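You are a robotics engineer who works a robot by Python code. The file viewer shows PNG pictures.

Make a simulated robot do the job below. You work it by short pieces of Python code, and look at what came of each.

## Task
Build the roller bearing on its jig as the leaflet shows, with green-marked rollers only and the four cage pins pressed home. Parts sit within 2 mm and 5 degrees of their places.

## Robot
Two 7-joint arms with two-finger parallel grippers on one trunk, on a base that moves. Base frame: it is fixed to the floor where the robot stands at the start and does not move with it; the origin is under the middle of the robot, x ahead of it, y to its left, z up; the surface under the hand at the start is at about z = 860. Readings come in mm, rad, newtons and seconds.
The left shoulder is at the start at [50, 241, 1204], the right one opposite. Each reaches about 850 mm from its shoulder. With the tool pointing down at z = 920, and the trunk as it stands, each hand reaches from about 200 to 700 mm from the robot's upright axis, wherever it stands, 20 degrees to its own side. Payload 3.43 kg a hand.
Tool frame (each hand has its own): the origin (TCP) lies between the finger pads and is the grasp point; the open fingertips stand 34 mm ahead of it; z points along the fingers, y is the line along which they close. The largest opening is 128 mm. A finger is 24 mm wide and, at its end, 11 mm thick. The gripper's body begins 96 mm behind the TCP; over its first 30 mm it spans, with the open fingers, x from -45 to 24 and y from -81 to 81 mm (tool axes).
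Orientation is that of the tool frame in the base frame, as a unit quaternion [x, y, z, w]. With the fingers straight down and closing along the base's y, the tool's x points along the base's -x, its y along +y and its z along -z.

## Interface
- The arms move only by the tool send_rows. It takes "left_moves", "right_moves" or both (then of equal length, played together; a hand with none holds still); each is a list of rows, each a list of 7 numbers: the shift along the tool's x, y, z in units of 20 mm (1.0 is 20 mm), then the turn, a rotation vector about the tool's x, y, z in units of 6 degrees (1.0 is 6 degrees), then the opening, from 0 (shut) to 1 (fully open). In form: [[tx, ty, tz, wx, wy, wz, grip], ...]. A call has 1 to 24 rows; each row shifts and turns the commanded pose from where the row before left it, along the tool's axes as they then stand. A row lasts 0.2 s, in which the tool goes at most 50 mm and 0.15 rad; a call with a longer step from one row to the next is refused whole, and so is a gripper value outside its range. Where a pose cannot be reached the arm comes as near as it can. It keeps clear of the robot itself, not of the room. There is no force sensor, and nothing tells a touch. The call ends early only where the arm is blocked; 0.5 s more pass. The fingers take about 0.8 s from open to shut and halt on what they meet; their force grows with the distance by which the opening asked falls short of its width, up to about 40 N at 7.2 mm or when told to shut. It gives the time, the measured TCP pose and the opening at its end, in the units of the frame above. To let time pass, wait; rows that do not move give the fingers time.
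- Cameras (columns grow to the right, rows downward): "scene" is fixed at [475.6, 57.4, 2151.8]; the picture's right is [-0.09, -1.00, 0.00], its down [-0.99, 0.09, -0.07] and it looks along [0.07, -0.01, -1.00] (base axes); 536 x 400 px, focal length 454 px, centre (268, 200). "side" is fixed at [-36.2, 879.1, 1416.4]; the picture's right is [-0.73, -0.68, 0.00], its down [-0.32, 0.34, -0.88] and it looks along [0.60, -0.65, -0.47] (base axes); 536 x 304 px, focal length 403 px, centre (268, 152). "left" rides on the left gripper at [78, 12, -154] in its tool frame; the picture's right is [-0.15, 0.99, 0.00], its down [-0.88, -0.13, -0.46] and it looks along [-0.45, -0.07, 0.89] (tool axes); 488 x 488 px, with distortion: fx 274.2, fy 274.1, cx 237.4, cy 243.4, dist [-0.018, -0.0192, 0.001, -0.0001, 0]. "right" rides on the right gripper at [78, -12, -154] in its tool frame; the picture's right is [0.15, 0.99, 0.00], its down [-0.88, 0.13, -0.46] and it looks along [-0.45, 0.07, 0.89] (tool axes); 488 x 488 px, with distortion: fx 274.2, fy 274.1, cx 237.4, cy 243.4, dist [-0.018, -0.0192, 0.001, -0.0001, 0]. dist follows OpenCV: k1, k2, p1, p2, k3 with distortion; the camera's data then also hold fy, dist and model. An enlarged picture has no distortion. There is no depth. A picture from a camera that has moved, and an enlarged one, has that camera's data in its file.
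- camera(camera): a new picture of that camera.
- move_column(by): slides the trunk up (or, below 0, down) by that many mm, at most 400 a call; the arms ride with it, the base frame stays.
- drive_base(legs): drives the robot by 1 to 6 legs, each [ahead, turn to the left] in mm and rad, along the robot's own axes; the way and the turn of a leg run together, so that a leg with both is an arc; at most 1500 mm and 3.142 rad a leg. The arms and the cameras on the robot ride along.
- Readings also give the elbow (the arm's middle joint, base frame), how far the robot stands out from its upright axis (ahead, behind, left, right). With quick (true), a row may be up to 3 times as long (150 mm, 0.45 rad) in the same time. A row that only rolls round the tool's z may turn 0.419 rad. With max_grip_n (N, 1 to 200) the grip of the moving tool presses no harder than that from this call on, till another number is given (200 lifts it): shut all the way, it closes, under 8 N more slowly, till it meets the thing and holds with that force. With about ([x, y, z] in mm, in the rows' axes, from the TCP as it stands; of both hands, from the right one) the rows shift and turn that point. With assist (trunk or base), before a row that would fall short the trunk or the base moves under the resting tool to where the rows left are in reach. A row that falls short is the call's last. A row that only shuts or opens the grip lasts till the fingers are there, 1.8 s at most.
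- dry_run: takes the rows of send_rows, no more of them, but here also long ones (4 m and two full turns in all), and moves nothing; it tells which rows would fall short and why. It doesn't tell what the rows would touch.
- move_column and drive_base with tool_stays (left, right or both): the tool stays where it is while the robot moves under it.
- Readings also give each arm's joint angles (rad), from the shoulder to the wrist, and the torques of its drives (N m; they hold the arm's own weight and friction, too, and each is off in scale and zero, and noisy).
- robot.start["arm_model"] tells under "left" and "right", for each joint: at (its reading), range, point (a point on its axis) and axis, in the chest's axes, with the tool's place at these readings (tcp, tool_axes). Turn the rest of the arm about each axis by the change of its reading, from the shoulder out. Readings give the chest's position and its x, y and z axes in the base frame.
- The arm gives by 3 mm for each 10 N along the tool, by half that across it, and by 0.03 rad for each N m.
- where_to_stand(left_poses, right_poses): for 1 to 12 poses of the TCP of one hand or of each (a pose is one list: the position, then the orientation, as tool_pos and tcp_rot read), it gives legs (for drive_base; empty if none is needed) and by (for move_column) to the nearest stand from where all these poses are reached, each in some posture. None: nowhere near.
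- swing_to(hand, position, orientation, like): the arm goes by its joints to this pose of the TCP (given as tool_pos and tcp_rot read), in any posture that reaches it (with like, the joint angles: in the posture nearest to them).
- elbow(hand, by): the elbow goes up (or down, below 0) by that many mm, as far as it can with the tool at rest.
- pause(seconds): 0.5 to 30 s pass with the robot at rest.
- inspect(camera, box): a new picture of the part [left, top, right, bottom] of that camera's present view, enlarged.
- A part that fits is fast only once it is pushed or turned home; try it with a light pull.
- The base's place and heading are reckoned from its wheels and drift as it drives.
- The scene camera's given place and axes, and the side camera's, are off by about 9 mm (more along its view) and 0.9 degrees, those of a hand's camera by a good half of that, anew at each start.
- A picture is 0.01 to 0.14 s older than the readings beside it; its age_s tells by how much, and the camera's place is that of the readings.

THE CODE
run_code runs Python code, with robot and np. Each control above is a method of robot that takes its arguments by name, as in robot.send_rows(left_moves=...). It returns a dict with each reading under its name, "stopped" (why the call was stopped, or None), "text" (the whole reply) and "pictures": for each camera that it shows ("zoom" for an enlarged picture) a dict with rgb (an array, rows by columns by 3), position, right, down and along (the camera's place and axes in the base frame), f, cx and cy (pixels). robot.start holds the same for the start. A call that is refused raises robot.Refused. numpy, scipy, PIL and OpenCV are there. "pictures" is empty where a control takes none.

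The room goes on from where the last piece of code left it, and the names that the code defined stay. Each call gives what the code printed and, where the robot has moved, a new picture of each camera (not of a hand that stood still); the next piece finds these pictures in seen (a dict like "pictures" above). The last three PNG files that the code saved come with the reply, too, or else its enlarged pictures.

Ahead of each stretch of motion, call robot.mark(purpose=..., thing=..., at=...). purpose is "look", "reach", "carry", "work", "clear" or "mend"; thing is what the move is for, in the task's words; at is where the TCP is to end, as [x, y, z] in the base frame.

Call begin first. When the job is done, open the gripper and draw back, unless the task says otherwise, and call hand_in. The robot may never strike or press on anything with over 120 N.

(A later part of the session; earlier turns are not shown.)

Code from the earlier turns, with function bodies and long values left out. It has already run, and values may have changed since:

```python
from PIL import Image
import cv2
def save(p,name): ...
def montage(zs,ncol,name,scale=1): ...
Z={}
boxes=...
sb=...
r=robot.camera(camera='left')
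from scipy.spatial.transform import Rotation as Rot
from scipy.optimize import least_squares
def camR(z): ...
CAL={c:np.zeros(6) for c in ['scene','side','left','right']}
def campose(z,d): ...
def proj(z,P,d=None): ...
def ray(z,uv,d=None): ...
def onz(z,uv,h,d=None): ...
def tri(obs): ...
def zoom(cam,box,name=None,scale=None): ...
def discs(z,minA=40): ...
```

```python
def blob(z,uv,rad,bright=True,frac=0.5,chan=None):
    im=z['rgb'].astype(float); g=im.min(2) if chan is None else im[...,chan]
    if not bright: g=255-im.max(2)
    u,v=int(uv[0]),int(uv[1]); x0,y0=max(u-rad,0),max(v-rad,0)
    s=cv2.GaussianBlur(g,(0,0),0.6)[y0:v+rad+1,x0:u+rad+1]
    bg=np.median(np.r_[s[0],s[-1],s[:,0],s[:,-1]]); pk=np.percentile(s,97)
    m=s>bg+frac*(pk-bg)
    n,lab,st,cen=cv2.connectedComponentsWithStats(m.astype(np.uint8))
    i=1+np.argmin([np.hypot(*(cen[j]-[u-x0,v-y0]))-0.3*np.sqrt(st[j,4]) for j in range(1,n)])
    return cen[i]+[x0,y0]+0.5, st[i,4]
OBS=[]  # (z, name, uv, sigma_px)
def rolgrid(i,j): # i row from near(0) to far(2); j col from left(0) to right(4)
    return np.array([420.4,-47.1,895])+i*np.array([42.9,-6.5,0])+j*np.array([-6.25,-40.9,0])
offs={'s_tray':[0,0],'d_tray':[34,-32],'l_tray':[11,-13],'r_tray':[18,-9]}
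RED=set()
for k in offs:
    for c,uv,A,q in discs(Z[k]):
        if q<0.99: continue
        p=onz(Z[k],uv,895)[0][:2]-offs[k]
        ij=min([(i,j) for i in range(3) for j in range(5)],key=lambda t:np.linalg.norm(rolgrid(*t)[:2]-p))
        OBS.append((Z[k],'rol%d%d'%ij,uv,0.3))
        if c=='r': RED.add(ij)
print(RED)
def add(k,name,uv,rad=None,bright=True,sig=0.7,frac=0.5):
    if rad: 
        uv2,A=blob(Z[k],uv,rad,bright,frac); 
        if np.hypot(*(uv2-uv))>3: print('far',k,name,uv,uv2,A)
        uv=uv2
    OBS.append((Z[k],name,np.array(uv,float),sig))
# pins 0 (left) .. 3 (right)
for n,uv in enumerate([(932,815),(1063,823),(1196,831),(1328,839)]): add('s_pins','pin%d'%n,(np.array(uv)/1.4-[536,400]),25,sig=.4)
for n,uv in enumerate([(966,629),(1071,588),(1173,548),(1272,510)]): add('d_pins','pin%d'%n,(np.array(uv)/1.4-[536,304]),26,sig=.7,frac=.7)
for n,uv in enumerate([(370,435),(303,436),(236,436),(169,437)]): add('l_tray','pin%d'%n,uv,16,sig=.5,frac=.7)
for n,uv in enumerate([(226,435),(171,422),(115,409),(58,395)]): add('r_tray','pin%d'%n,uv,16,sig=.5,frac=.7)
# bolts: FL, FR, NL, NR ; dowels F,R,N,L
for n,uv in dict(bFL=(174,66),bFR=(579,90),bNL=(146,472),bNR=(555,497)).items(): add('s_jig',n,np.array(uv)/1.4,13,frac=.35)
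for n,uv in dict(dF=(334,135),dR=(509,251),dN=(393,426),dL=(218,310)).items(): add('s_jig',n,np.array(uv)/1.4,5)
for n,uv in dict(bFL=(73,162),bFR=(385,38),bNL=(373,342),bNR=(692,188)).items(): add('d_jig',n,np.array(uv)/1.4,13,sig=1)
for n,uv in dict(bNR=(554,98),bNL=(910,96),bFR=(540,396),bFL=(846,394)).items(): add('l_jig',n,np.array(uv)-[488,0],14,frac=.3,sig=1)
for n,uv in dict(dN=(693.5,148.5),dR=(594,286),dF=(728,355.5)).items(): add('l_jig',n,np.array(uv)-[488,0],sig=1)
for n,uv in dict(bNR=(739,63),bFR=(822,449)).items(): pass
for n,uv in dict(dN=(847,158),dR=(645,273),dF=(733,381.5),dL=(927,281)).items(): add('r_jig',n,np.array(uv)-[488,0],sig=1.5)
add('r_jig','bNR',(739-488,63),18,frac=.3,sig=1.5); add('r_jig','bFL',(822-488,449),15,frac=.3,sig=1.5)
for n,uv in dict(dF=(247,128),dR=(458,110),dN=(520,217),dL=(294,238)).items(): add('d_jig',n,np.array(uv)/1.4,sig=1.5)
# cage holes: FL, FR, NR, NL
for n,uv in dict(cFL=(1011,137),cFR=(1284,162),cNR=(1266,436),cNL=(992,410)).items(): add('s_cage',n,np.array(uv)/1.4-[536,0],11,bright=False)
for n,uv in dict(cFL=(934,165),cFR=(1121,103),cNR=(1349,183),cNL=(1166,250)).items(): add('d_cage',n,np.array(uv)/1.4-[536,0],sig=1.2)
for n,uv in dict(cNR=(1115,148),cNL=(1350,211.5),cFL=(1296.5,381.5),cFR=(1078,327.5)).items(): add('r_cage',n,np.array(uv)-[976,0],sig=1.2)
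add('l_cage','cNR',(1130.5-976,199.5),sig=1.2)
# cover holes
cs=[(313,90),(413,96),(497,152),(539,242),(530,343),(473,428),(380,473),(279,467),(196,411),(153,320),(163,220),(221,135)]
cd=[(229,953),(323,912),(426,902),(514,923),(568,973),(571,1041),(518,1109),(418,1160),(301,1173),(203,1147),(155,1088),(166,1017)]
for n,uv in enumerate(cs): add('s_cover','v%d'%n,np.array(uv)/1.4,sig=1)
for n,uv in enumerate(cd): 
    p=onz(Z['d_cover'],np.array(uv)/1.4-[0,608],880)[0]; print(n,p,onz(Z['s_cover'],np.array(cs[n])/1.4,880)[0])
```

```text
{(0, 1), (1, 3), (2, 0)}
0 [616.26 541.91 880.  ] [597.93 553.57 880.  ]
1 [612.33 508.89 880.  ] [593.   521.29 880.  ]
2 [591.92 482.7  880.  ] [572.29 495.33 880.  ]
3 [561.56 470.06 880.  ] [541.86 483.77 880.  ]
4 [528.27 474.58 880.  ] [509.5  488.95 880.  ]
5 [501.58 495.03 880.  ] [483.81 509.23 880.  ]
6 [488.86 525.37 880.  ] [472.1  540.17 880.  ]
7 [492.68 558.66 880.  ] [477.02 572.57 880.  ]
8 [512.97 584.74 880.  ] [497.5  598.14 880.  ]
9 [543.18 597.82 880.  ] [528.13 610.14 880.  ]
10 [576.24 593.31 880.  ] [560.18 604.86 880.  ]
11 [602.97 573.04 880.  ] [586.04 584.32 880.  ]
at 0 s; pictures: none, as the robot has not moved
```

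```python
for n,uv in enumerate(cd): add('d_cover','v%d'%n,np.array(uv)/1.4-[0,608],sig=1)
def ba0():
    names=sorted({o[1] for o in OBS}); cams=list(CAL)
    P0={n:tri([(o[0],o[2]) for o in OBS if o[1]==n]) for n in names}
    x0=np.r_[np.concatenate([CAL[c] for c in cams]),np.concatenate([P0[n] for n in names])]
    def un(x): return {c:x[6*i:6*i+6] for i,c in enumerate(cams)},{n:x[24+3*i:27+3*i] for i,n in enumerate(names)}
    def f(x):
        D,P=un(x); r=[]
        for z,n,uv,s in OBS: r+=list((proj(z,P[n],D[z['cam']])[0]-uv)/s)
        for c in cams:
            k=1 if c in('scene','side') else .55
            r+=list(D[c][:3]/(np.array([5,5,9])*k))+list(D[c][3:]/(0.009*k))
        for pre in ['rol','pin','b','d','c','v']:
            zs=np.array([P[n][2] for n in names if n.startswith(pre)]); r+=list((zs-zs.mean())/0.15)
        return np.array(r)
    s=least_squares(f,x0,x_scale='jac',loss='soft_l1'); D,P=un(s.x)
    return D,P,s
D,P,s=ba0(); CAL.update(D)
for c in D: print(c,D[c][:3],np.degrees(D[c][3:]))
for n in P: print(n,P[n])
res=s.fun[:2*len(OBS)].reshape(-1,2); print(np.sqrt((res**2).mean()),[(OBS[i][0]['cam'],OBS[i][1],res[i]) for i in range(len(OBS)) if np.abs(res[i]).max()>2])
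```

```text
scene [ 2.   -0.97 -9.4 ] [ 0.63  0.42 -0.81]
side [ 1.03 -3.45 -0.67] [-0.49  0.36  0.27]
left [0.12 2.69 0.1 ] [-0.15 -0.14 -0.04]
right [ 1.7  -7.43  6.65] [-0.78 -0.19 -0.35]
bFL [640.8  183.6  880.83]
bFR [616.82  10.6  880.8 ]
bNL [468.02 207.53 880.82]
bNR [444.08  34.7  880.82]
cFL [ 636.57 -359.11  897.68]
cFR [ 621.11 -447.72  897.7 ]
cNL [ 548.18 -343.84  897.67]
cNR [ 532.87 -432.13  897.68]
dF [605.26 117.11 881.6 ]
dL [534.62 172.25 881.62]
dN [479.38 101.4  881.61]
dR [550.19  46.2  881.6 ]
pin0 [ 617.   -111.44  892.52]
pin1 [ 611.56 -150.75  892.52]
pin2 [ 606.14 -190.07  892.53]
pin3 [ 600.7  -229.36  892.54]
rol00 [434.6 -62.  898. ]
rol01 [ 428.88 -103.27  898.03]
rol02 [ 423.14 -144.54  897.99]
rol03 [ 417.45 -185.81  898.01]
rol04 [ 411.7  -227.06  898.02]
rol10 [477.83 -67.99 898.01]
rol11 [ 472.08 -109.28  897.97]
rol12 [ 466.39 -150.56  897.98]
rol13 [ 460.65 -191.8   897.99]
rol14 [ 454.95 -233.03  897.98]
rol20 [521.06 -74.   897.97]
rol21 [ 515.34 -115.24  897.97]
rol22 [ 509.62 -156.51  897.99]
rol23 [ 503.92 -197.79  897.99]
rol24 [ 498.22 -239.04  897.99]
v0 [604.6  542.63 883.07]
v1 [600.12 510.22 883.08]
v10 [566.04 593.35 883.06]
v11 [592.19 573.24 883.06]
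v2 [579.76 484.18 883.06]
v3 [549.47 472.03 883.07]
v4 [516.87 476.62 883.07]
v5 [490.91 496.64 883.05]
v6 [478.7  526.99 883.09]
v7 [483.14 559.59 883.06]
v8 [503.37 585.37 883.08]
v9 [533.72 597.98 883.05]
0.26626751519660535 []
at 0 s; pictures: none, as the robot has not moved
```

```python
P0=dict(P)
def height(z,uv,xy):
    C,v=ray(z,uv); v=v[0]; t=((np.array(xy[:2])-C[:2])@v[:2])/(v[:2]@v[:2]); return C[2]+t*v[2]
c=tri([(Z['s_jig'],np.array([119,497])/1.4),(Z['d_jig'],np.array([372,374])/1.4)]); print('jig NL corner top',c,'bottom z',height(Z['d_jig'],np.array([372,402])/1.4,c))
c=tri([(Z['s_tray'],np.array([38,1037-560])/1.4),(Z['d_tray'],np.array([344,794-426])/1.4)]); print('tray NL corner top',c,'bottom z',height(Z['d_tray'],np.array([344,818-426])/1.4,c))
c=tri([(Z['s_pins'],np.array([846-750,879-560])/1.4),(Z['d_pins'],np.array([951-750,711-426])/1.4)]); print('pinblock NL corner top',c,'bottom z',height(Z['d_pins'],np.array([951-750,780-426])/1.4,c))
from scipy.ndimage import map_coordinates
def circ(c,r,h,a=None):
    if a is None: a=np.linspace(0,2*np.pi,181)
    return np.c_[c[0]+r*np.cos(a),c[1]+r*np.sin(a),np.full(len(a),h)]
def overlay(z,curves,S=2,pts=()):
    im=cv2.resize(z['rgb'],None,fx=S,fy=S,interpolation=cv2.INTER_CUBIC).copy()
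    cols=[(255,0,0),(0,255,255),(255,0,255),(255,255,0),(0,128,255),(255,255,255)]
    for i,cv in enumerate(curves):
        uv=(proj(z,cv)*S-0.5)
        if len(cv)>20:
            for p in uv:
                if np.abs(p).max()<1e4: cv2.circle(im,(int(p[0]*16),int(p[1]*16)),10,cols[i%6],-1,cv2.LINE_AA,4)
        else: cv2.polylines(im,[(uv*16).astype(np.int32)],False,cols[i%6],1,cv2.LINE_AA,4)
    for p in pts:
        p=proj(z,p)[0]*S-.5; cv2.drawMarker(im,(int(round(p[0])),int(round(p[1]))),(255,0,0),cv2.MARKER_CROSS,9,1)
    return im
def edges(z,c,r,h,a,w,sign=0,gray=None):
    """edge points near the projected circle; w = half search width in mm; sign +1: brighter outward"""
    g=z['rgb'].astype(float).mean(2) if gray is None else gray(z['rgb'].astype(float))
    g=cv2.GaussianBlur(g,(0,0),0.7); t=np.linspace(-w,w,61); out=[]
    for ai in a:
        Pp=np.c_[c[0]+(r+t)*np.cos(ai),c[1]+(r+t)*np.sin(ai),np.full(len(t),h)]; uv=proj(z,Pp)
        if uv.min()<1 or uv[:,0].max()>g.shape[1]-1 or uv[:,1].max()>g.shape[0]-1: continue
        p=map_coordinates(g,[uv[:,1]-.5,uv[:,0]-.5],order=3,mode='nearest',prefilter=False); d=np.gradient(p); d=np.abs(d) if sign==0 else d*sign
        i=np.argmax(d[2:-2])+2
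        if d[i]>0: out.append(uv[i])
    return np.array(out)
def fitc(Pxy):
    A=np.c_[2*Pxy[:,:2],np.ones(len(Pxy))]; s=np.linalg.lstsq(A,(Pxy[:,:2]**2).sum(1),rcond=None)[0]
    x=np.r_[s[:2],np.sqrt(s[2]+s[:2]@s[:2])]
    s=least_squares(lambda x:np.hypot(*(Pxy[:,:2]-x[:2]).T)-x[2],x,loss='cauchy',f_scale=.2)
    return s.x,np.median(np.abs(s.fun))
Z['d_outer']=zoom('side',(240,72,329,122)); Z['d_inner']=zoom('side',(290,60,379,110))
# ring tops: bright annulus
for k in ['outer','inner']:
    for h in [900,903,906,909]:
        o=[]
        for pre in 's','d':
            z=Z[pre+'_'+k]; g=z['rgb'].min(2); m=(g>(160 if pre=='s' else 140)).astype(np.uint8)
            ys,xs=np.nonzero(m); Pp=onz(z,np.c_[xs,ys]+.5,h)
            c0={'outer':[865,-195],'inner':[808,-440]}[k]; r0={'outer':80,'inner':48}[k]
            sel=np.abs(np.hypot(*(Pp[:,:2]-c0).T)-r0)<16
            o.append(fitc(Pp[sel])[0])
        print(k,h,o)
montage([Z['d_outer'],Z['d_inner']],1,'a.png',2)
```

```text
jig NL corner top [458.51 220.32 877.43] bottom z 865.4898075345449
tray NL corner top [411.5  -30.98 874.16] bottom z 865.1556335539461
pinblock NL corner top [601.27 -84.51 883.7 ] bottom z 864.6732921521939
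outer 900 [array([ 878.51, -203.34,   79.61]), array([ 880.71, -206.35,   79.48])]
outer 903 [array([ 878.13, -202.87,   79.57]), array([ 877.13, -201.25,   79.46])]
outer 906 [array([ 877.73, -202.46,   79.45]), array([ 873.24, -195.94,   79.17])]
outer 909 [array([ 877.42, -201.86,   79.44]), array([ 868.01, -189.66,   78.75])]
inner 900 [array([ 825.3 , -455.34,   47.27]), array([ 828.37, -459.79,   46.98])]
inner 903 [array([ 824.53, -454.2 ,   47.22]), array([ 822.14, -451.5 ,   46.93])]
inner 906 [array([ 823.62, -453.01,   47.19]), array([ 819.63, -446.18,   47.23])]
inner 909 [array([ 822.78, -451.86,   47.13]), array([ 814.75, -438.55,   46.91])]
at 0 s; pictures: a.png
```

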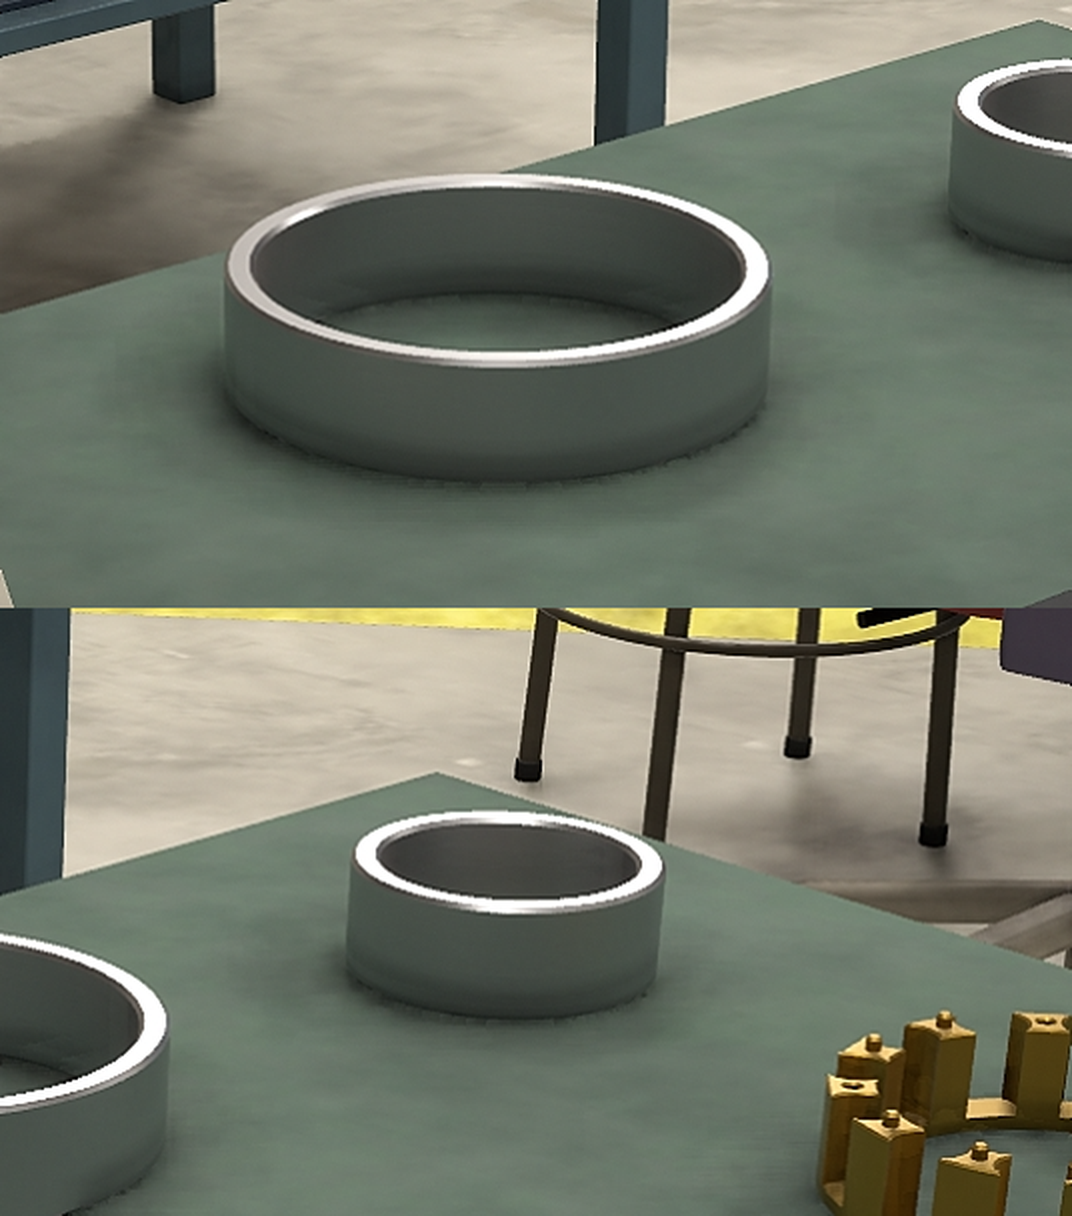

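```python
a=np.radians(np.arange(0,360,3))
def fitring(z,c,r,h,w,sign,a=a,gray=None):
    for it in range(2):
        e=edges(z,c,r,h,a,w,sign,gray); x,res=fitc(onz(z,e,h)); c=x[:2]; r=x[2]; w=min(w,1.2)
    return x,round(res,3)
print('outer',fitring(Z['s_outer'],[878.2,-203],76,902.3,3,1),fitring(Z['s_outer'],[878.2,-203],83,902.3,3,-1))
print('inner',fitring(Z['s_inner'],[824.6,-454.4],44,902.3,3,1),fitring(Z['s_inner'],[824.6,-454.4],50.5,902.3,3,-1))
yel=lambda im: im[...,0]-im[...,2]
cv_=np.mean([P['v%d'%i] for i in range(12)],0); print(cv_)
print('cover',fitring(Z['s_cover'],cv_,56,883,3,1,gray=yel),fitring(Z['s_cover'],cv_,70,883,3,-1,gray=yel))
jc=np.mean([P[k] for k in ['dF','dN','dL','dR']],0); print('jig',jc)
cc=np.mean([P[k] for k in ['cFL','cNR','cNL','cFR']],0); print('cage',cc)
ims=[overlay(Z['d_jig'],[circ(jc,42,877.3),circ(jc,40.5,887.3)]),
 overlay(Z['d_cage'],[circ(cc,70.3,865),circ(cc,70.3,869),circ(cc,70.3,897.7),circ(cc,56.3,869)]),
 overlay(Z['d_outer'],[circ([878.2,-203],84.3,865),circ([878.2,-203],84.3,901.3),circ([878.2,-203],75,901.3)]),
 overlay(Z['d_cover'],[circ(cv_,70.3,883),circ(cv_,70.3,879),circ(cv_,56.3,879)])]
montage(ims,2,'a.png',.8)
ims=[overlay(Z['l_tray'],[circ(P['rol00'],11,897.3),circ(P['rol00'],11,874),circ(P['rol12'],11,897.3),circ(P['rol12'],11,874),circ(P['pin1'],6.5,892),circ(P['pin1'],6.5,883.7)]),
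overlay(Z['d_tray'],[circ(P['rol00'],11,897.3),circ(P['rol00'],11,874),circ(P['rol20'],11,897.3),circ(P['rol20'],11,874)]),
overlay(Z['d_pins'],[circ(P['pin1'],6.5,892),circ(P['pin1'],6.5,883.7)])]
montage(ims,2,'b.png',.8)
# knees
print('knee',tri([(Z['l_base'],(1345-976,582-488)),(Z['r_base'],(1285-976,668-488))]))
print('knee R',tri([(Z['l_base'],(1108-976,622-488)),(Z['r_base'],(1100-976,636-488))]))
zs=dict(robot.start['pictures']['scene'],cam='scene')
print('edge',onz(zs,[(30,258),(200,267),(390,280)],865))
print('chest front',onz(zs,[(290,363)],1150),onz(zs,[(290,363)],1000))
Z['s_rob']=zoom('scene',(200,280,380,400),'c.png',2)
```

```text
outer (array([ 880.01, -203.49,   76.28]), np.float64(0.029)) (array([ 879.99, -203.51,   82.82]), np.float64(0.035))
inner (array([ 826.33, -455.86,   44.18]), np.float64(0.03)) (array([ 826.33, -455.84,   50.66]), np.float64(0.021))
[541.57 534.9  883.07]
cover (array([541.25, 534.56,  55.85]), np.float64(0.069)) (array([541.24, 534.61,  70.9 ]), np.float64(0.043))
jig [542.36 109.24 881.61]
cage [ 584.68 -395.7   897.68]
knee [138.22 150.14 415.66]
knee R [ 147.23 -128.37  467.11]
edge [[ 462.04  719.16  865.  ]
 [ 399.22  243.29  865.  ]
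 [ 320.57 -289.54  865.  ]]
chest front [[ 194.2    21.03 1150.  ]] [[ 152.44   15.93 1000.  ]]
at 0 s; pictures: a.png, b.png, c.png
```

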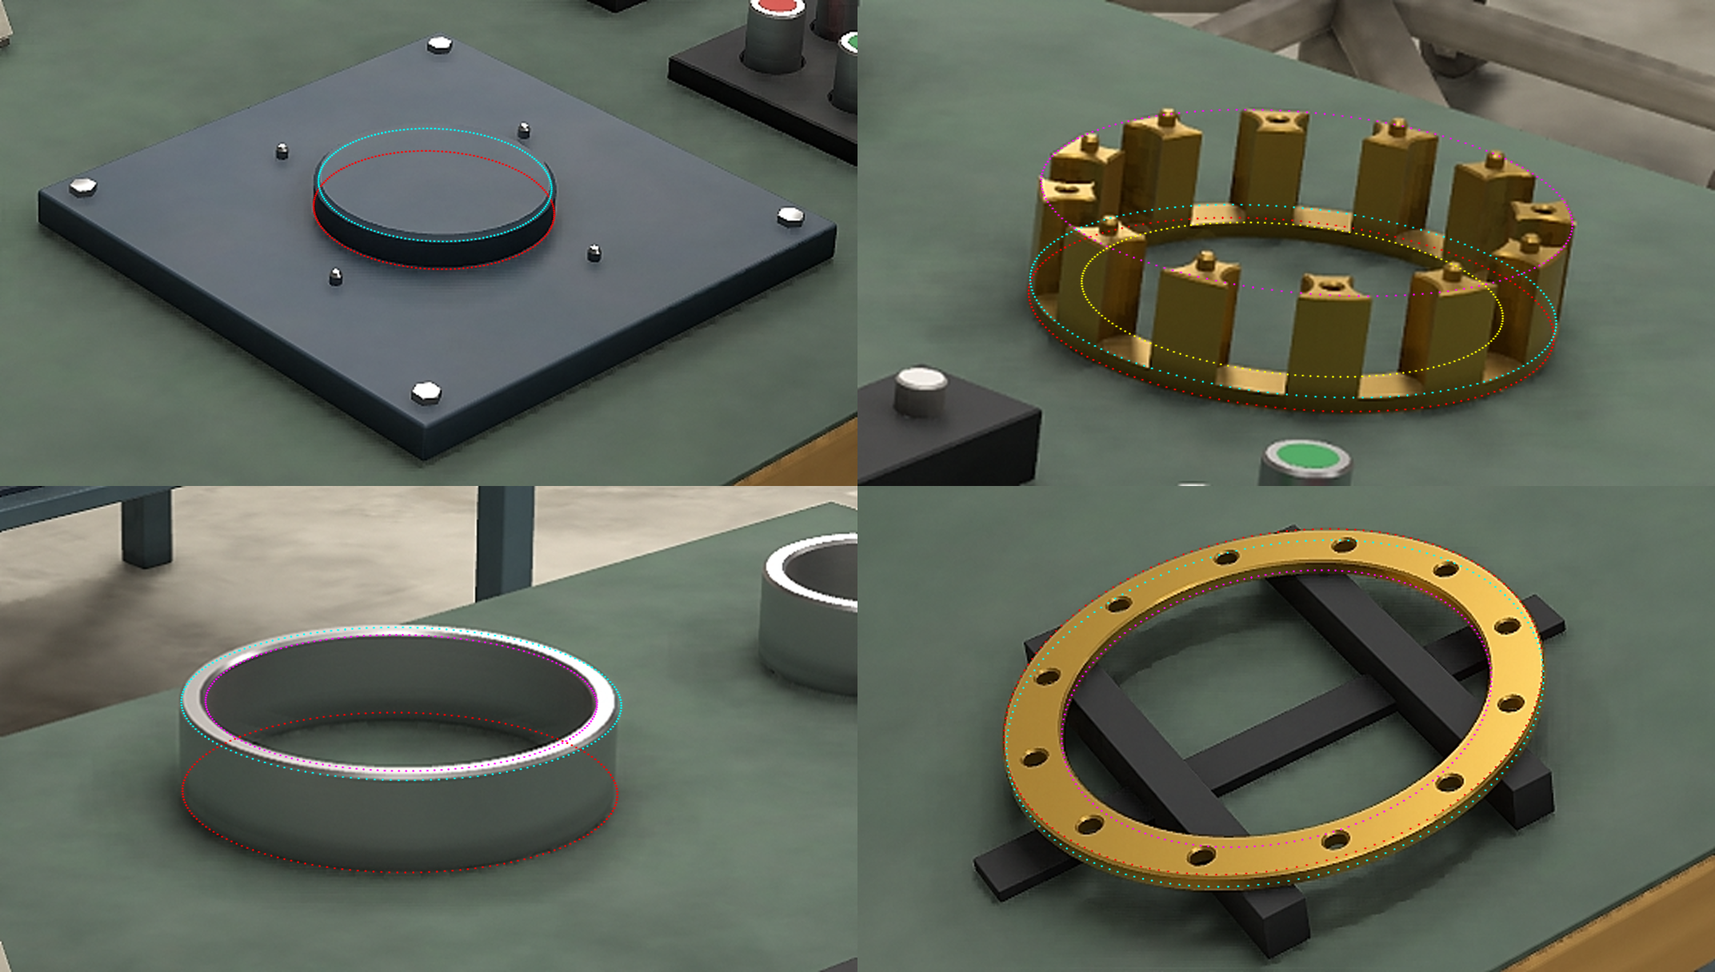

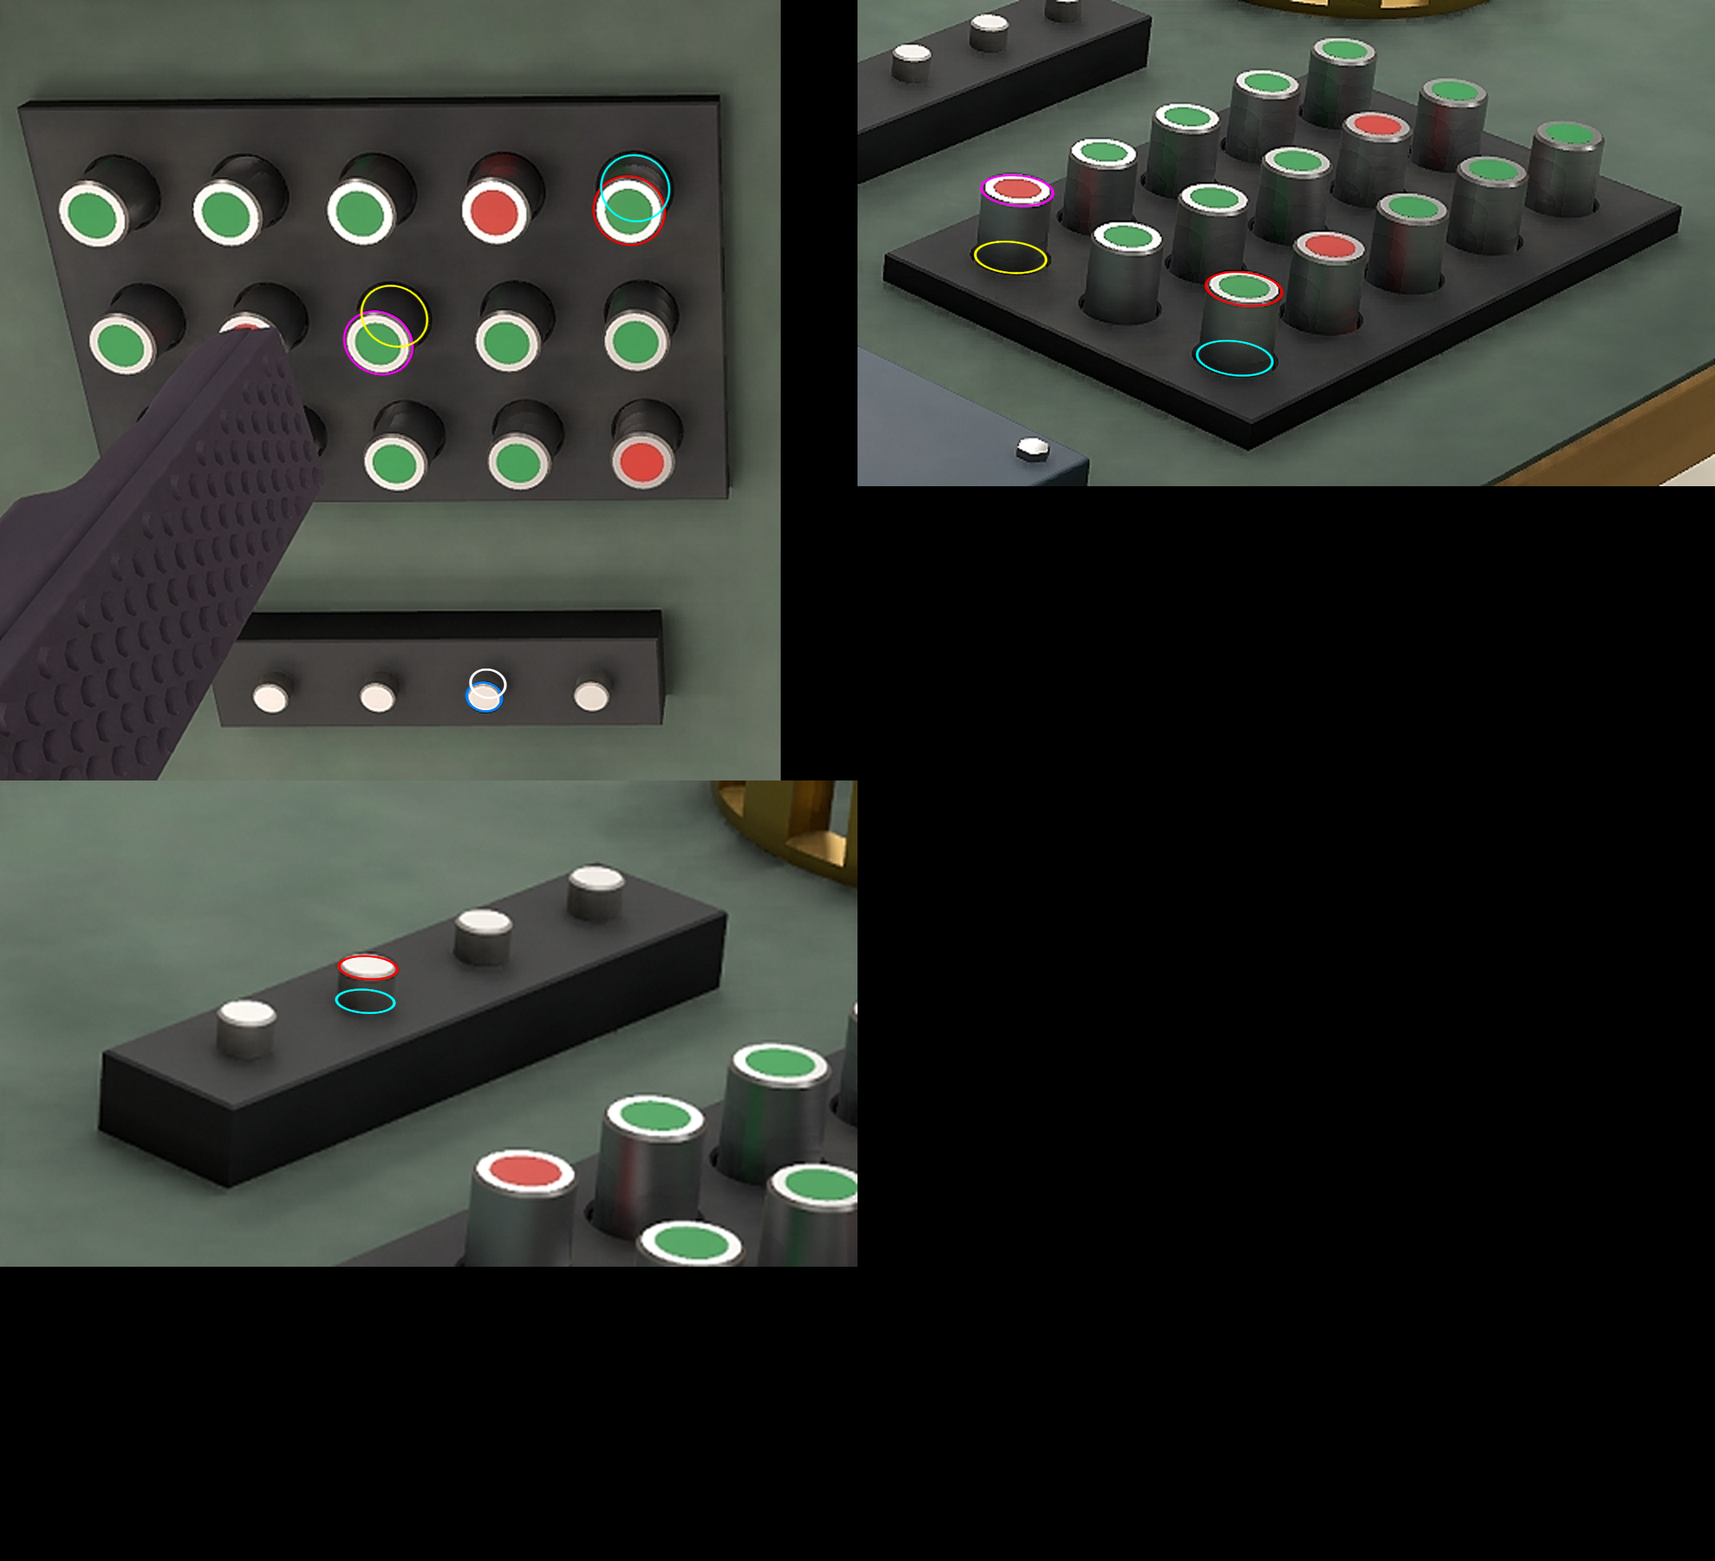

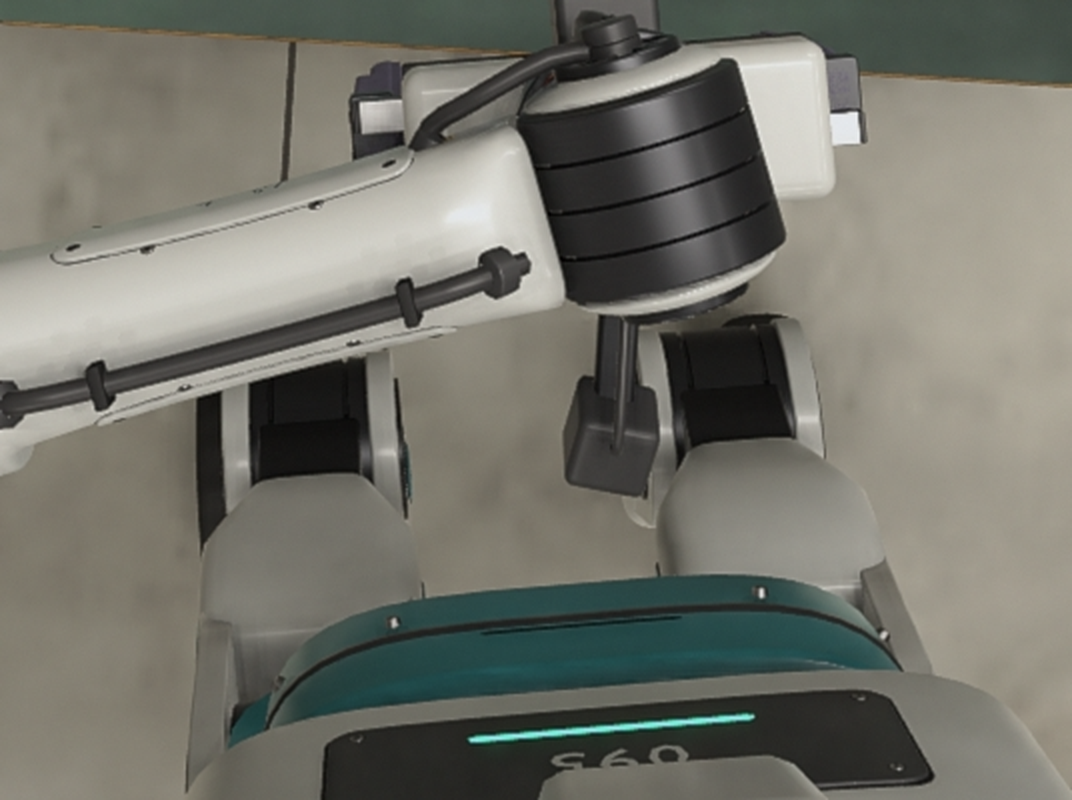

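```python
print('belt screw L',tri([(Z['s_rob'],np.array([394,624])/2),(Z['d_rob'],np.array([868,194])/2)]))
print('belt screw L2',tri([(Z['s_rob'],np.array([281,681])/2),(Z['d_rob'],np.array([877,232])/2)]))
for nm,uv in dict(chestlow=(858,265),pelvis=(896,490),knee=(815,595),shelfcorner=(686,395),legfoot=(708,592),tablecorner=(892,63)).items():
    C,v=ray(Z['d_rob'],np.array(uv)/2); v=v[0]
    print(nm,[np.round(C+v*(y-C[1])/v[1]) for y in (130,60,0,-130,-500,-550)])
AM=robot.start['arm_model']
def fk(hand,q,full=False):
    m=AM[hand]; R=np.eye(3); t=np.zeros(3); pts=[]
    for i in range(7):
        p=np.array(m['point'][i]); ax=np.array(m['axis'][i]); ax=ax/np.linalg.norm(ax)
        pts.append(R@p+t)
        Ri=Rot.from_rotvec(ax*(q[i]-m['at'][i])).as_matrix()
        t=t+R@(p-Ri@p); R=R@Ri
    T=R@np.array(m['tcp'])+t; RT=R@np.array(m['tool_axes']).T
    return (T,RT,pts) if full else (T,RT)
def Rdown(yaw):
    return Rot.from_euler('z',yaw,degrees=True).as_matrix()@np.diag([-1.,1,-1])
def pose(p,yaw): return [float(x) for x in p]+[float(x) for x in Rot.from_matrix(Rdown(yaw)).as_quat()]
rp=[pose([585+55,-396+30,915],-55),pose([585,160,930],0),pose([605,109,930],-90),pose([412,-227,920],0),pose([435,-62,920],0),pose([617,-111,920],0),pose([412,-227,1000],0)]
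lp=[pose([532,472,915],0),pose([542,172,945],0)]
print(robot.where_to_stand(left_poses=lp,right_poses=rp)['text'])
print(robot.where_to_stand(right_poses=[pose([826,-456,915],0),pose([800,-203,915],90),pose([542,109,960],0)])['text'])
print(robot.where_to_stand(left_poses=lp,right_poses=rp+[pose([826,-456,915],0),pose([800,-203,915],90)])['text'])
```

```text
belt screw L [ 141.01   76.68 1005.35]
belt screw L2 [ 120.52  124.86 1005.56]
chestlow [array([124., 130., 981.]), array([139.,  60., 940.]), array([152.,   0., 905.]), array([ 180., -130.,  828.]), array([ 259., -500.,  611.]), array([ 270., -550.,  582.])]
pelvis [array([ 63., 130., 822.]), array([ 73.,  60., 767.]), array([ 81.,   0., 719.]), array([  98., -130.,  615.]), array([ 147., -500.,  319.]), array([ 154., -550.,  279.])]
knee [array([ 92., 130., 698.]), array([105.,  60., 630.]), array([115.,   0., 572.]), array([ 137., -130.,  447.]), array([ 201., -500.,   90.]), array([ 210., -550.,   41.])]
shelfcorner [array([217., 130., 821.]), array([240.,  60., 765.]), array([261.,   0., 717.]), array([ 304., -130.,  612.]), array([ 430., -500.,  316.]), array([ 447., -550.,  276.])]
legfoot [array([167., 130., 645.]), array([187.,  60., 572.]), array([203.,  -0., 510.]), array([ 238., -130.,  375.]), array([ 339., -500.,   -9.]), array([ 353., -550.,  -61.])]
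tablecorner [array([ 136.,  130., 1122.]), array([ 152.,   60., 1095.]), array([ 166.,    0., 1071.]), array([ 195., -130., 1019.]), array([ 281., -500.,  872.]), array([ 292., -550.,  852.])]
legs: [[0.0, 0.785], [212.1, 0.0], [0.0, -0.785]]
by: 0.0
legs: [[0.0, -1.25], [237.2, 0.0], [0.0, 2.297]]
by: 0.0
legs: None
by: None
at 0 s; pictures: scene, side
```

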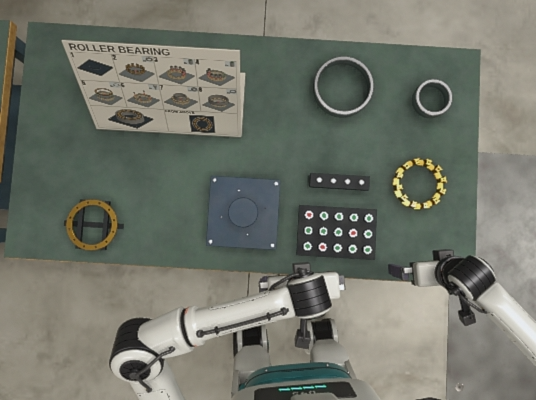

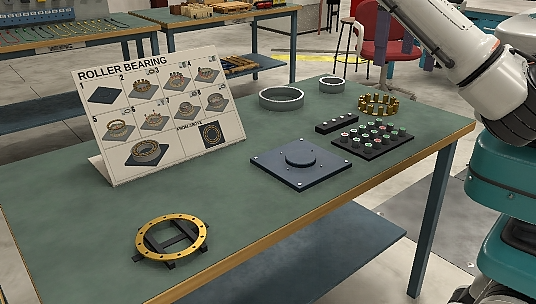

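```python
def shifted(p,yaw,B):
    Rb=Rot.from_euler('z',-B[2],degrees=True).as_matrix()
    return pose(Rb@(np.array(p,float)-[B[0],B[1],0]),yaw-B[2])
def ok(hand,p,yaw,B):
    r=robot.where_to_stand(**{hand+'_poses':[shifted(p,yaw,B)]})
    return r['legs'] is not None and len(r['legs'])==0 and abs(r['by'])<1
J=np.array([542.4,109.2])
def wrapyaw(y,c=0): return (y-c+90)%180-90+c
for B in [(110,0,0),(130,0,0),(80,100,0)]:
    print(B)
    print(' pockets',[int(ok('right',[*(J+63.4*np.array([np.cos(np.radians(t)),np.sin(np.radians(t))])),z],wrapyaw(t-90),B)) for t in np.arange(12)*30-7.9 for z in (935,985)])
    print(' tray',[int(ok('right',[*P[k][:2],z],y,B)) for k in ['rol00','rol02','rol04'] for z in (920,985) for y in(-80,0,80)])
    print(' left',[int(ok('left',p,y,B)) for p,y in [([532,472,915],-8),([550,598,915],-8),([478,543,915],82),([550,172,945],-8),([534,46,945],-8)]])
```

```text
(110, 0, 0)
 pockets [0, 0, 0, 0, 0, 0, 0, 0, 0, 0, 0, 0, 0, 0, 0, 0, 0, 0, 1, 0, 0, 0, 0, 0]
 tray [0, 0, 0, 0, 0, 0, 1, 1, 1, 1, 1, 1, 1, 1, 1, 1, 1, 1]
 left [1, 0, 1, 1, 1]
(130, 0, 0)
 pockets [0, 0, 0, 0, 0, 0, 0, 0, 0, 0, 0, 0, 0, 0, 0, 0, 0, 0, 0, 0, 1, 0, 0, 0]
 tray [1, 1, 1, 1, 1, 1, 1, 1, 1, 1, 1, 1, 1, 1, 1, 1, 1, 1]
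 left [1, 0, 1, 1, 1]
(80, 100, 0)
 pockets [0, 0, 0, 0, 0, 0, 0, 0, 0, 0, 0, 0, 0, 0, 0, 0, 0, 0, 1, 1, 1, 1, 0, 0]
 tray [1, 1, 1, 1, 1, 1, 1, 1, 1, 1, 1, 1, 1, 1, 1, 1, 1, 1]
 left [1, 1, 1, 1, 0]
at 0 s; pictures: scene, side
```

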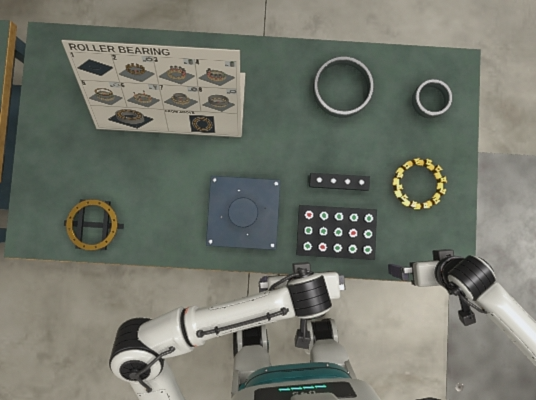

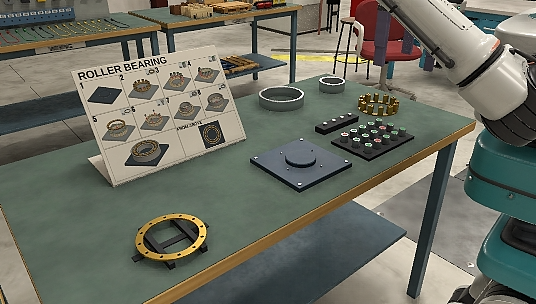

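```python
ST={}
def upd(r):
    for h in('left','right'):
        if h+'_tool_pos' in r:
            ST[h]=dict(p=np.array(r[h+'_tool_pos'],float),R=Rot.from_quat(r[h+'_tcp_rot']).as_matrix(),g=r[h+'_opening'],q=np.array(r[h+'_joint angles']),tau=np.array(r[h+'_joint torques']),el=np.array(r[h+'_elbow']))
    for k in ['robot x, y, heading','chest position','clock']:
        if k in r: ST[k]=r[k]
upd(robot.start)
def row(p0,R0,p1,R1,g):
    return [float(v) for v in np.r_[R0.T@(p1-p0)/20, np.degrees(Rot.from_matrix(R0.T@R1).as_rotvec())/6, g]]
def dry(hand,wps,other=None):
    p,R=ST[hand]['p'],ST[hand]['R']; rows=[]
    for p1,y in wps:
        p1=np.array(p1,float);R1=Rdown(y); rows.append(row(p,R,p1,R1,.3)); p,R=p1,R1
    return robot.dry_run(**{hand+'_moves':rows})['text']
print(dry('right',[([400,-200,980],0),([430,110,980],0),([430,110,935],0)]))
print(dry('left',[([400,300,1000],0),([440,598,980],-8),([440,598,915],-8)]))
print(dry('right',[([400,-200,980],0),([325,-62,980],0),([325,-62,920],0)]))
```

```text
right hand would fall short: row 2, 3 (row 2: joint 1, 2 at its end (1 is at the shoulder); short by 243.0 mm and 0.0 rad; no clear posture reaches the last pose from here; it does with the base 200.0 mm ahead and 0.0 to the left; it does with the tool turned by [0.192, 0.192, 0.0] rad about the base axes; with assist the robot looks for a place from which the rows are in reach)
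every row is in reach
right hand would fall short: row 2, 3 (row 2: the arm would meet the other arm; short by 75.0 mm and 0.0 rad; the last pose is in reach with the trunk moved by -250.0 mm; with assist the robot looks for a place from which the rows are in reach)
at 0 s; pictures: scene, side
```

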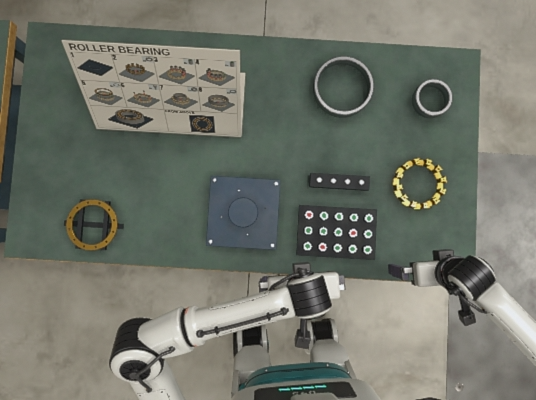

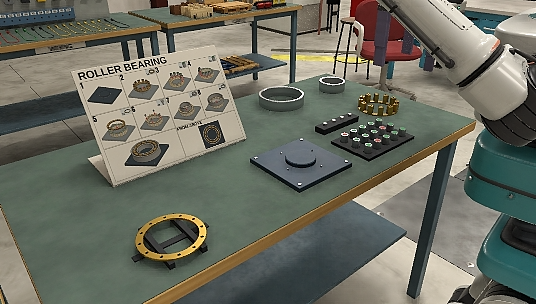

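```python
def ik(hand,p,R,q0,B=(0,0,0),zc=1204.2,w=0.02):
    Rb=Rot.from_euler('z',-B[2],degrees=True).as_matrix()
    pc=Rb@(np.array(p,float)-[B[0],B[1],zc]); Rc=Rb@R; rg=np.array(AM[hand]['range']); q0=np.array(q0,float)
    def f(q):
        T,RT=fk(hand,q); return np.r_[(T-pc)/100,Rot.from_matrix(RT@Rc.T).as_rotvec()*3,w*(q-q0)]
    s=least_squares(f,np.clip(q0,rg[:,0]+.02,rg[:,1]-.02),bounds=(rg[:,0]+.01,rg[:,1]-.01))
    T,RT,pts=fk(hand,s.x,True)
    return s.x,round(float(np.linalg.norm(T-pc)),1),np.round(pts[3]+[0,0,zc])
B=(115,125,-5)
tests=[([560,-340,1000],-25),([560,-340,915],-25),([412,-227,920],0),([435,-62,920],0),([617,-111,920],0),([542,172,935],0),([605,109,935],-90),([605,109,935],90),([480,109,935],90),([480,109,935],-90),([542,46,935],0)]
for q0 in ([2.0,.6,1.6,1.6,1.0,1.5,0],[2.0,.6,1.6,1.6,-2.1,-1.5,0],[2.0,.6,-1.6,1.6,1.0,1.5,0],[2.0,.6,-1.6,1.6,-1.0,1.5,0],[2.0,.6,-1.6,1.6,2.1,-1.5,0]):
    print(q0)
    for p,y in tests[:1]+tests[2:3]+tests[5:8]:
        print('  ',p,y,*ik('right',p,Rdown(y),q0,B))
```

```text
[2.0, 0.6, 1.6, 1.6, 1.0, 1.5, 0]
   [560, -340, 1000] -25 [ 1.79 -0.33  1.77  1.51  1.36  1.46  2.34] 0.0 [ 344. -160. 1265.]
   [412, -227, 920] 0 [ 2.29 -0.39  2.56  2.27  1.34  0.7   1.62] 0.1 [ 280. -133. 1383.]
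   [542, 172, 935] 0 [ 1.53 -0.39  2.56  0.22  0.89  1.59  2.99] 152.0 [ 340. -133. 1175.]
   [605, 109, 935] -90 [ 1.98 -0.39  2.56  1.82  1.73  1.17  2.99] 217.5 [ 323. -133. 1305.]
   [605, 109, 935] 90 [ 1.51 -0.39  2.56  0.04  0.7   1.64  1.85] 82.7 [ 339. -133. 1170.]
[2.0, 0.6, 1.6, 1.6, -2.1, -1.5, 0]
   [560, -340, 1000] -25 [ 2.   -0.26  2.06  1.51 -2.03 -1.25 -0.73] 0.0 [ 331. -180. 1321.]
   [412, -227, 920] 0 [ 2.29 -0.39  2.56  2.27 -1.8  -0.7  -1.52] 0.1 [ 280. -133. 1383.]
   [542, 172, 935] 0 [ 1.48 -0.39  2.56  0.04 -2.33 -1.69  0.28] 136.9 [ 338. -133. 1162.]
   [605, 109, 935] -90 [ 1.51 -0.39  2.56  0.04 -2.44 -1.64  1.85] 82.7 [ 339. -133. 1170.]
   [605, 109, 935] 90 [ 1.98 -0.39  2.56  1.82 -1.41 -1.17  2.99] 217.5 [ 323. -133. 1305.]
[2.0, 0.6, -1.6, 1.6, 1.0, 1.5, 0]
   [560, -340, 1000] -25 [ 2.17  1.04 -2.33  1.51 -1.26  1.37 -2.47] 0.0 [ 198. -501. 1288.]
   [412, -227, 920] 0 [ 1.85  1.37 -2.06  2.27 -1.67  1.37 -2.33] 0.1 [ 128. -542. 1217.]
   [542, 172, 935] 0 [ 2.01 -0.22 -2.22  1.39 -0.9   1.   -1.97] 0.0 [ 325. -158. 1321.]
   [605, 109, 935] -90 [ 2.09 -0.24 -2.53  1.26 -0.52  0.93 -0.81] 0.0 [ 317. -155. 1337.]
   [605, 109, 935] 90 [ 2.1  -0.26 -2.56  1.26 -0.48  0.92  2.31] 0.0 [ 315. -151. 1339.]
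[2.0, 0.6, -1.6, 1.6, -1.0, 1.5, 0]
   [560, -340, 1000] -25 [ 1.84  1.13 -1.84  1.51 -1.46  1.55 -2.43] 0.0 [ 197. -513. 1239.]
   [412, -227, 920] 0 [ 1.76  1.38 -1.96  2.27 -1.68  1.39 -2.33] 0.0 [ 126. -542. 1211.]
   [542, 172, 935] 0 [ 1.68 -0.06 -1.81  1.39 -1.42  1.35 -1.81] 0.0 [ 357. -203. 1232.]
   [605, 109, 935] -90 [ 1.69  0.05 -1.86  1.26 -1.36  1.34 -0.48] 0.0 [ 359. -236. 1236.]
   [605, 109, 935] 90 [ 1.96 -0.1  -2.28  1.26 -0.89  1.06  2.52] 0.0 [ 339. -195. 1307.]
[2.0, 0.6, -1.6, 1.6, 2.1, -1.5, 0]
   [560, -340, 1000] -25 [ 1.89  1.12 -1.91  1.51  1.71 -1.53  0.71] 0.0 [ 196. -512. 1246.]
   [412, -227, 920] 0 [ 1.72  1.39 -1.92  2.27  1.46 -1.4   0.81] 0.0 [ 126. -542. 1209.]
   [542, 172, 935] 0 [ 1.79 -0.1  -1.95  1.39  1.88 -1.23  1.3 ] 0.0 [ 351. -193. 1265.]
   [605, 109, 935] -90 [ 1.93 -0.08 -2.24  1.26  2.2  -1.08  2.54] 0.0 [ 342. -201. 1301.]
   [605, 109, 935] 90 [ 1.69  0.05 -1.85  1.26  1.77 -1.35 -0.48] 0.0 [ 359. -237. 1234.]
at 0 s; pictures: none, as the robot has not moved
```

```python
CAMT={'right':np.array([78,-12,-154.]),'left':np.array([78,12,-154.])}
MOUNT={}
for h in ['left','right']:
    z=Z[h[0]+'_fl']; Rt=ST[h]['R']
    print(h,Rt.T@(z['position']-ST[h]['p']),'\n',(Rt.T@camR(z)).T.round(4))
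tipobs={'right':[('r_fl',(372,577-488)),('r_fl',(373,742-488)),('r_fr',(609-488,560-488)),('r_fr',(558-488,709-488))],
'left':[('l_fl',(240,678-488)),('l_fl',(280,812-488)),('l_fr',(615-488,606-488)),('l_fr',(614-488,748-488))]}
for h in tipobs:
    for k,uv in tipobs[h]:
        for d in (np.zeros(6),CAL[h]):
            C,v=ray(Z[k],uv,d); Rt=ST[h]['R']; C=Rt.T@(C-ST[h]['p']); v=Rt.T@v[0]
            print(h,k,C+v*(34-C[2])/v[2],end=' | ')
        print()
Z['r_fl2']=zoom('right',(100,185,160,245)); Z['r_fr2']=zoom('right',(310,220,370,280))
Z['l_fl2']=zoom('left',(115,205,175,265)); Z['l_fr2']=zoom('left',(315,180,375,240))
montage([Z[k] for k in ['r_fl2','r_fr2','l_fl2','l_fr2']],2,'a.png',1.5)
```

```text
left [  76.88   11.96 -154.58] 
 [[-0.15  0.99  0.  ]
 [-0.88 -0.13 -0.46]
 [-0.45 -0.07  0.89]]
right [  76.4  -12.5 -154. ] 
 [[ 0.15  0.99  0.  ]
 [-0.88  0.13 -0.46]
 [-0.45  0.07  0.89]]
right r_fl [  5.72 -66.41  34.  ] | right r_fl [  9.81 -63.31  34.  ] | 
right r_fl [-18.79 -66.28  34.  ] | right r_fl [-13.82 -63.19  34.  ] | 
right r_fr [ 4.58 70.31 34.  ] | right r_fr [ 9.42 67.28 34.  ] | 
right r_fr [-19.79  70.13  34.  ] | right r_fr [-14.    67.36  34.  ] | 
left l_fl [ 11.15 -64.71  34.  ] | left l_fl [  7.79 -66.14  34.  ] | 
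left l_fl [-12.24 -65.15  34.  ] | left l_fl [-15.8  -66.63  34.  ] | 
left l_fr [11.26 65.38 34.  ] | left l_fr [ 7.97 64.88 34.  ] | 
left l_fr [-11.64  65.2   34.  ] | left l_fr [-15.1   64.71  34.  ] |
at 0 s; pictures: a.png
```

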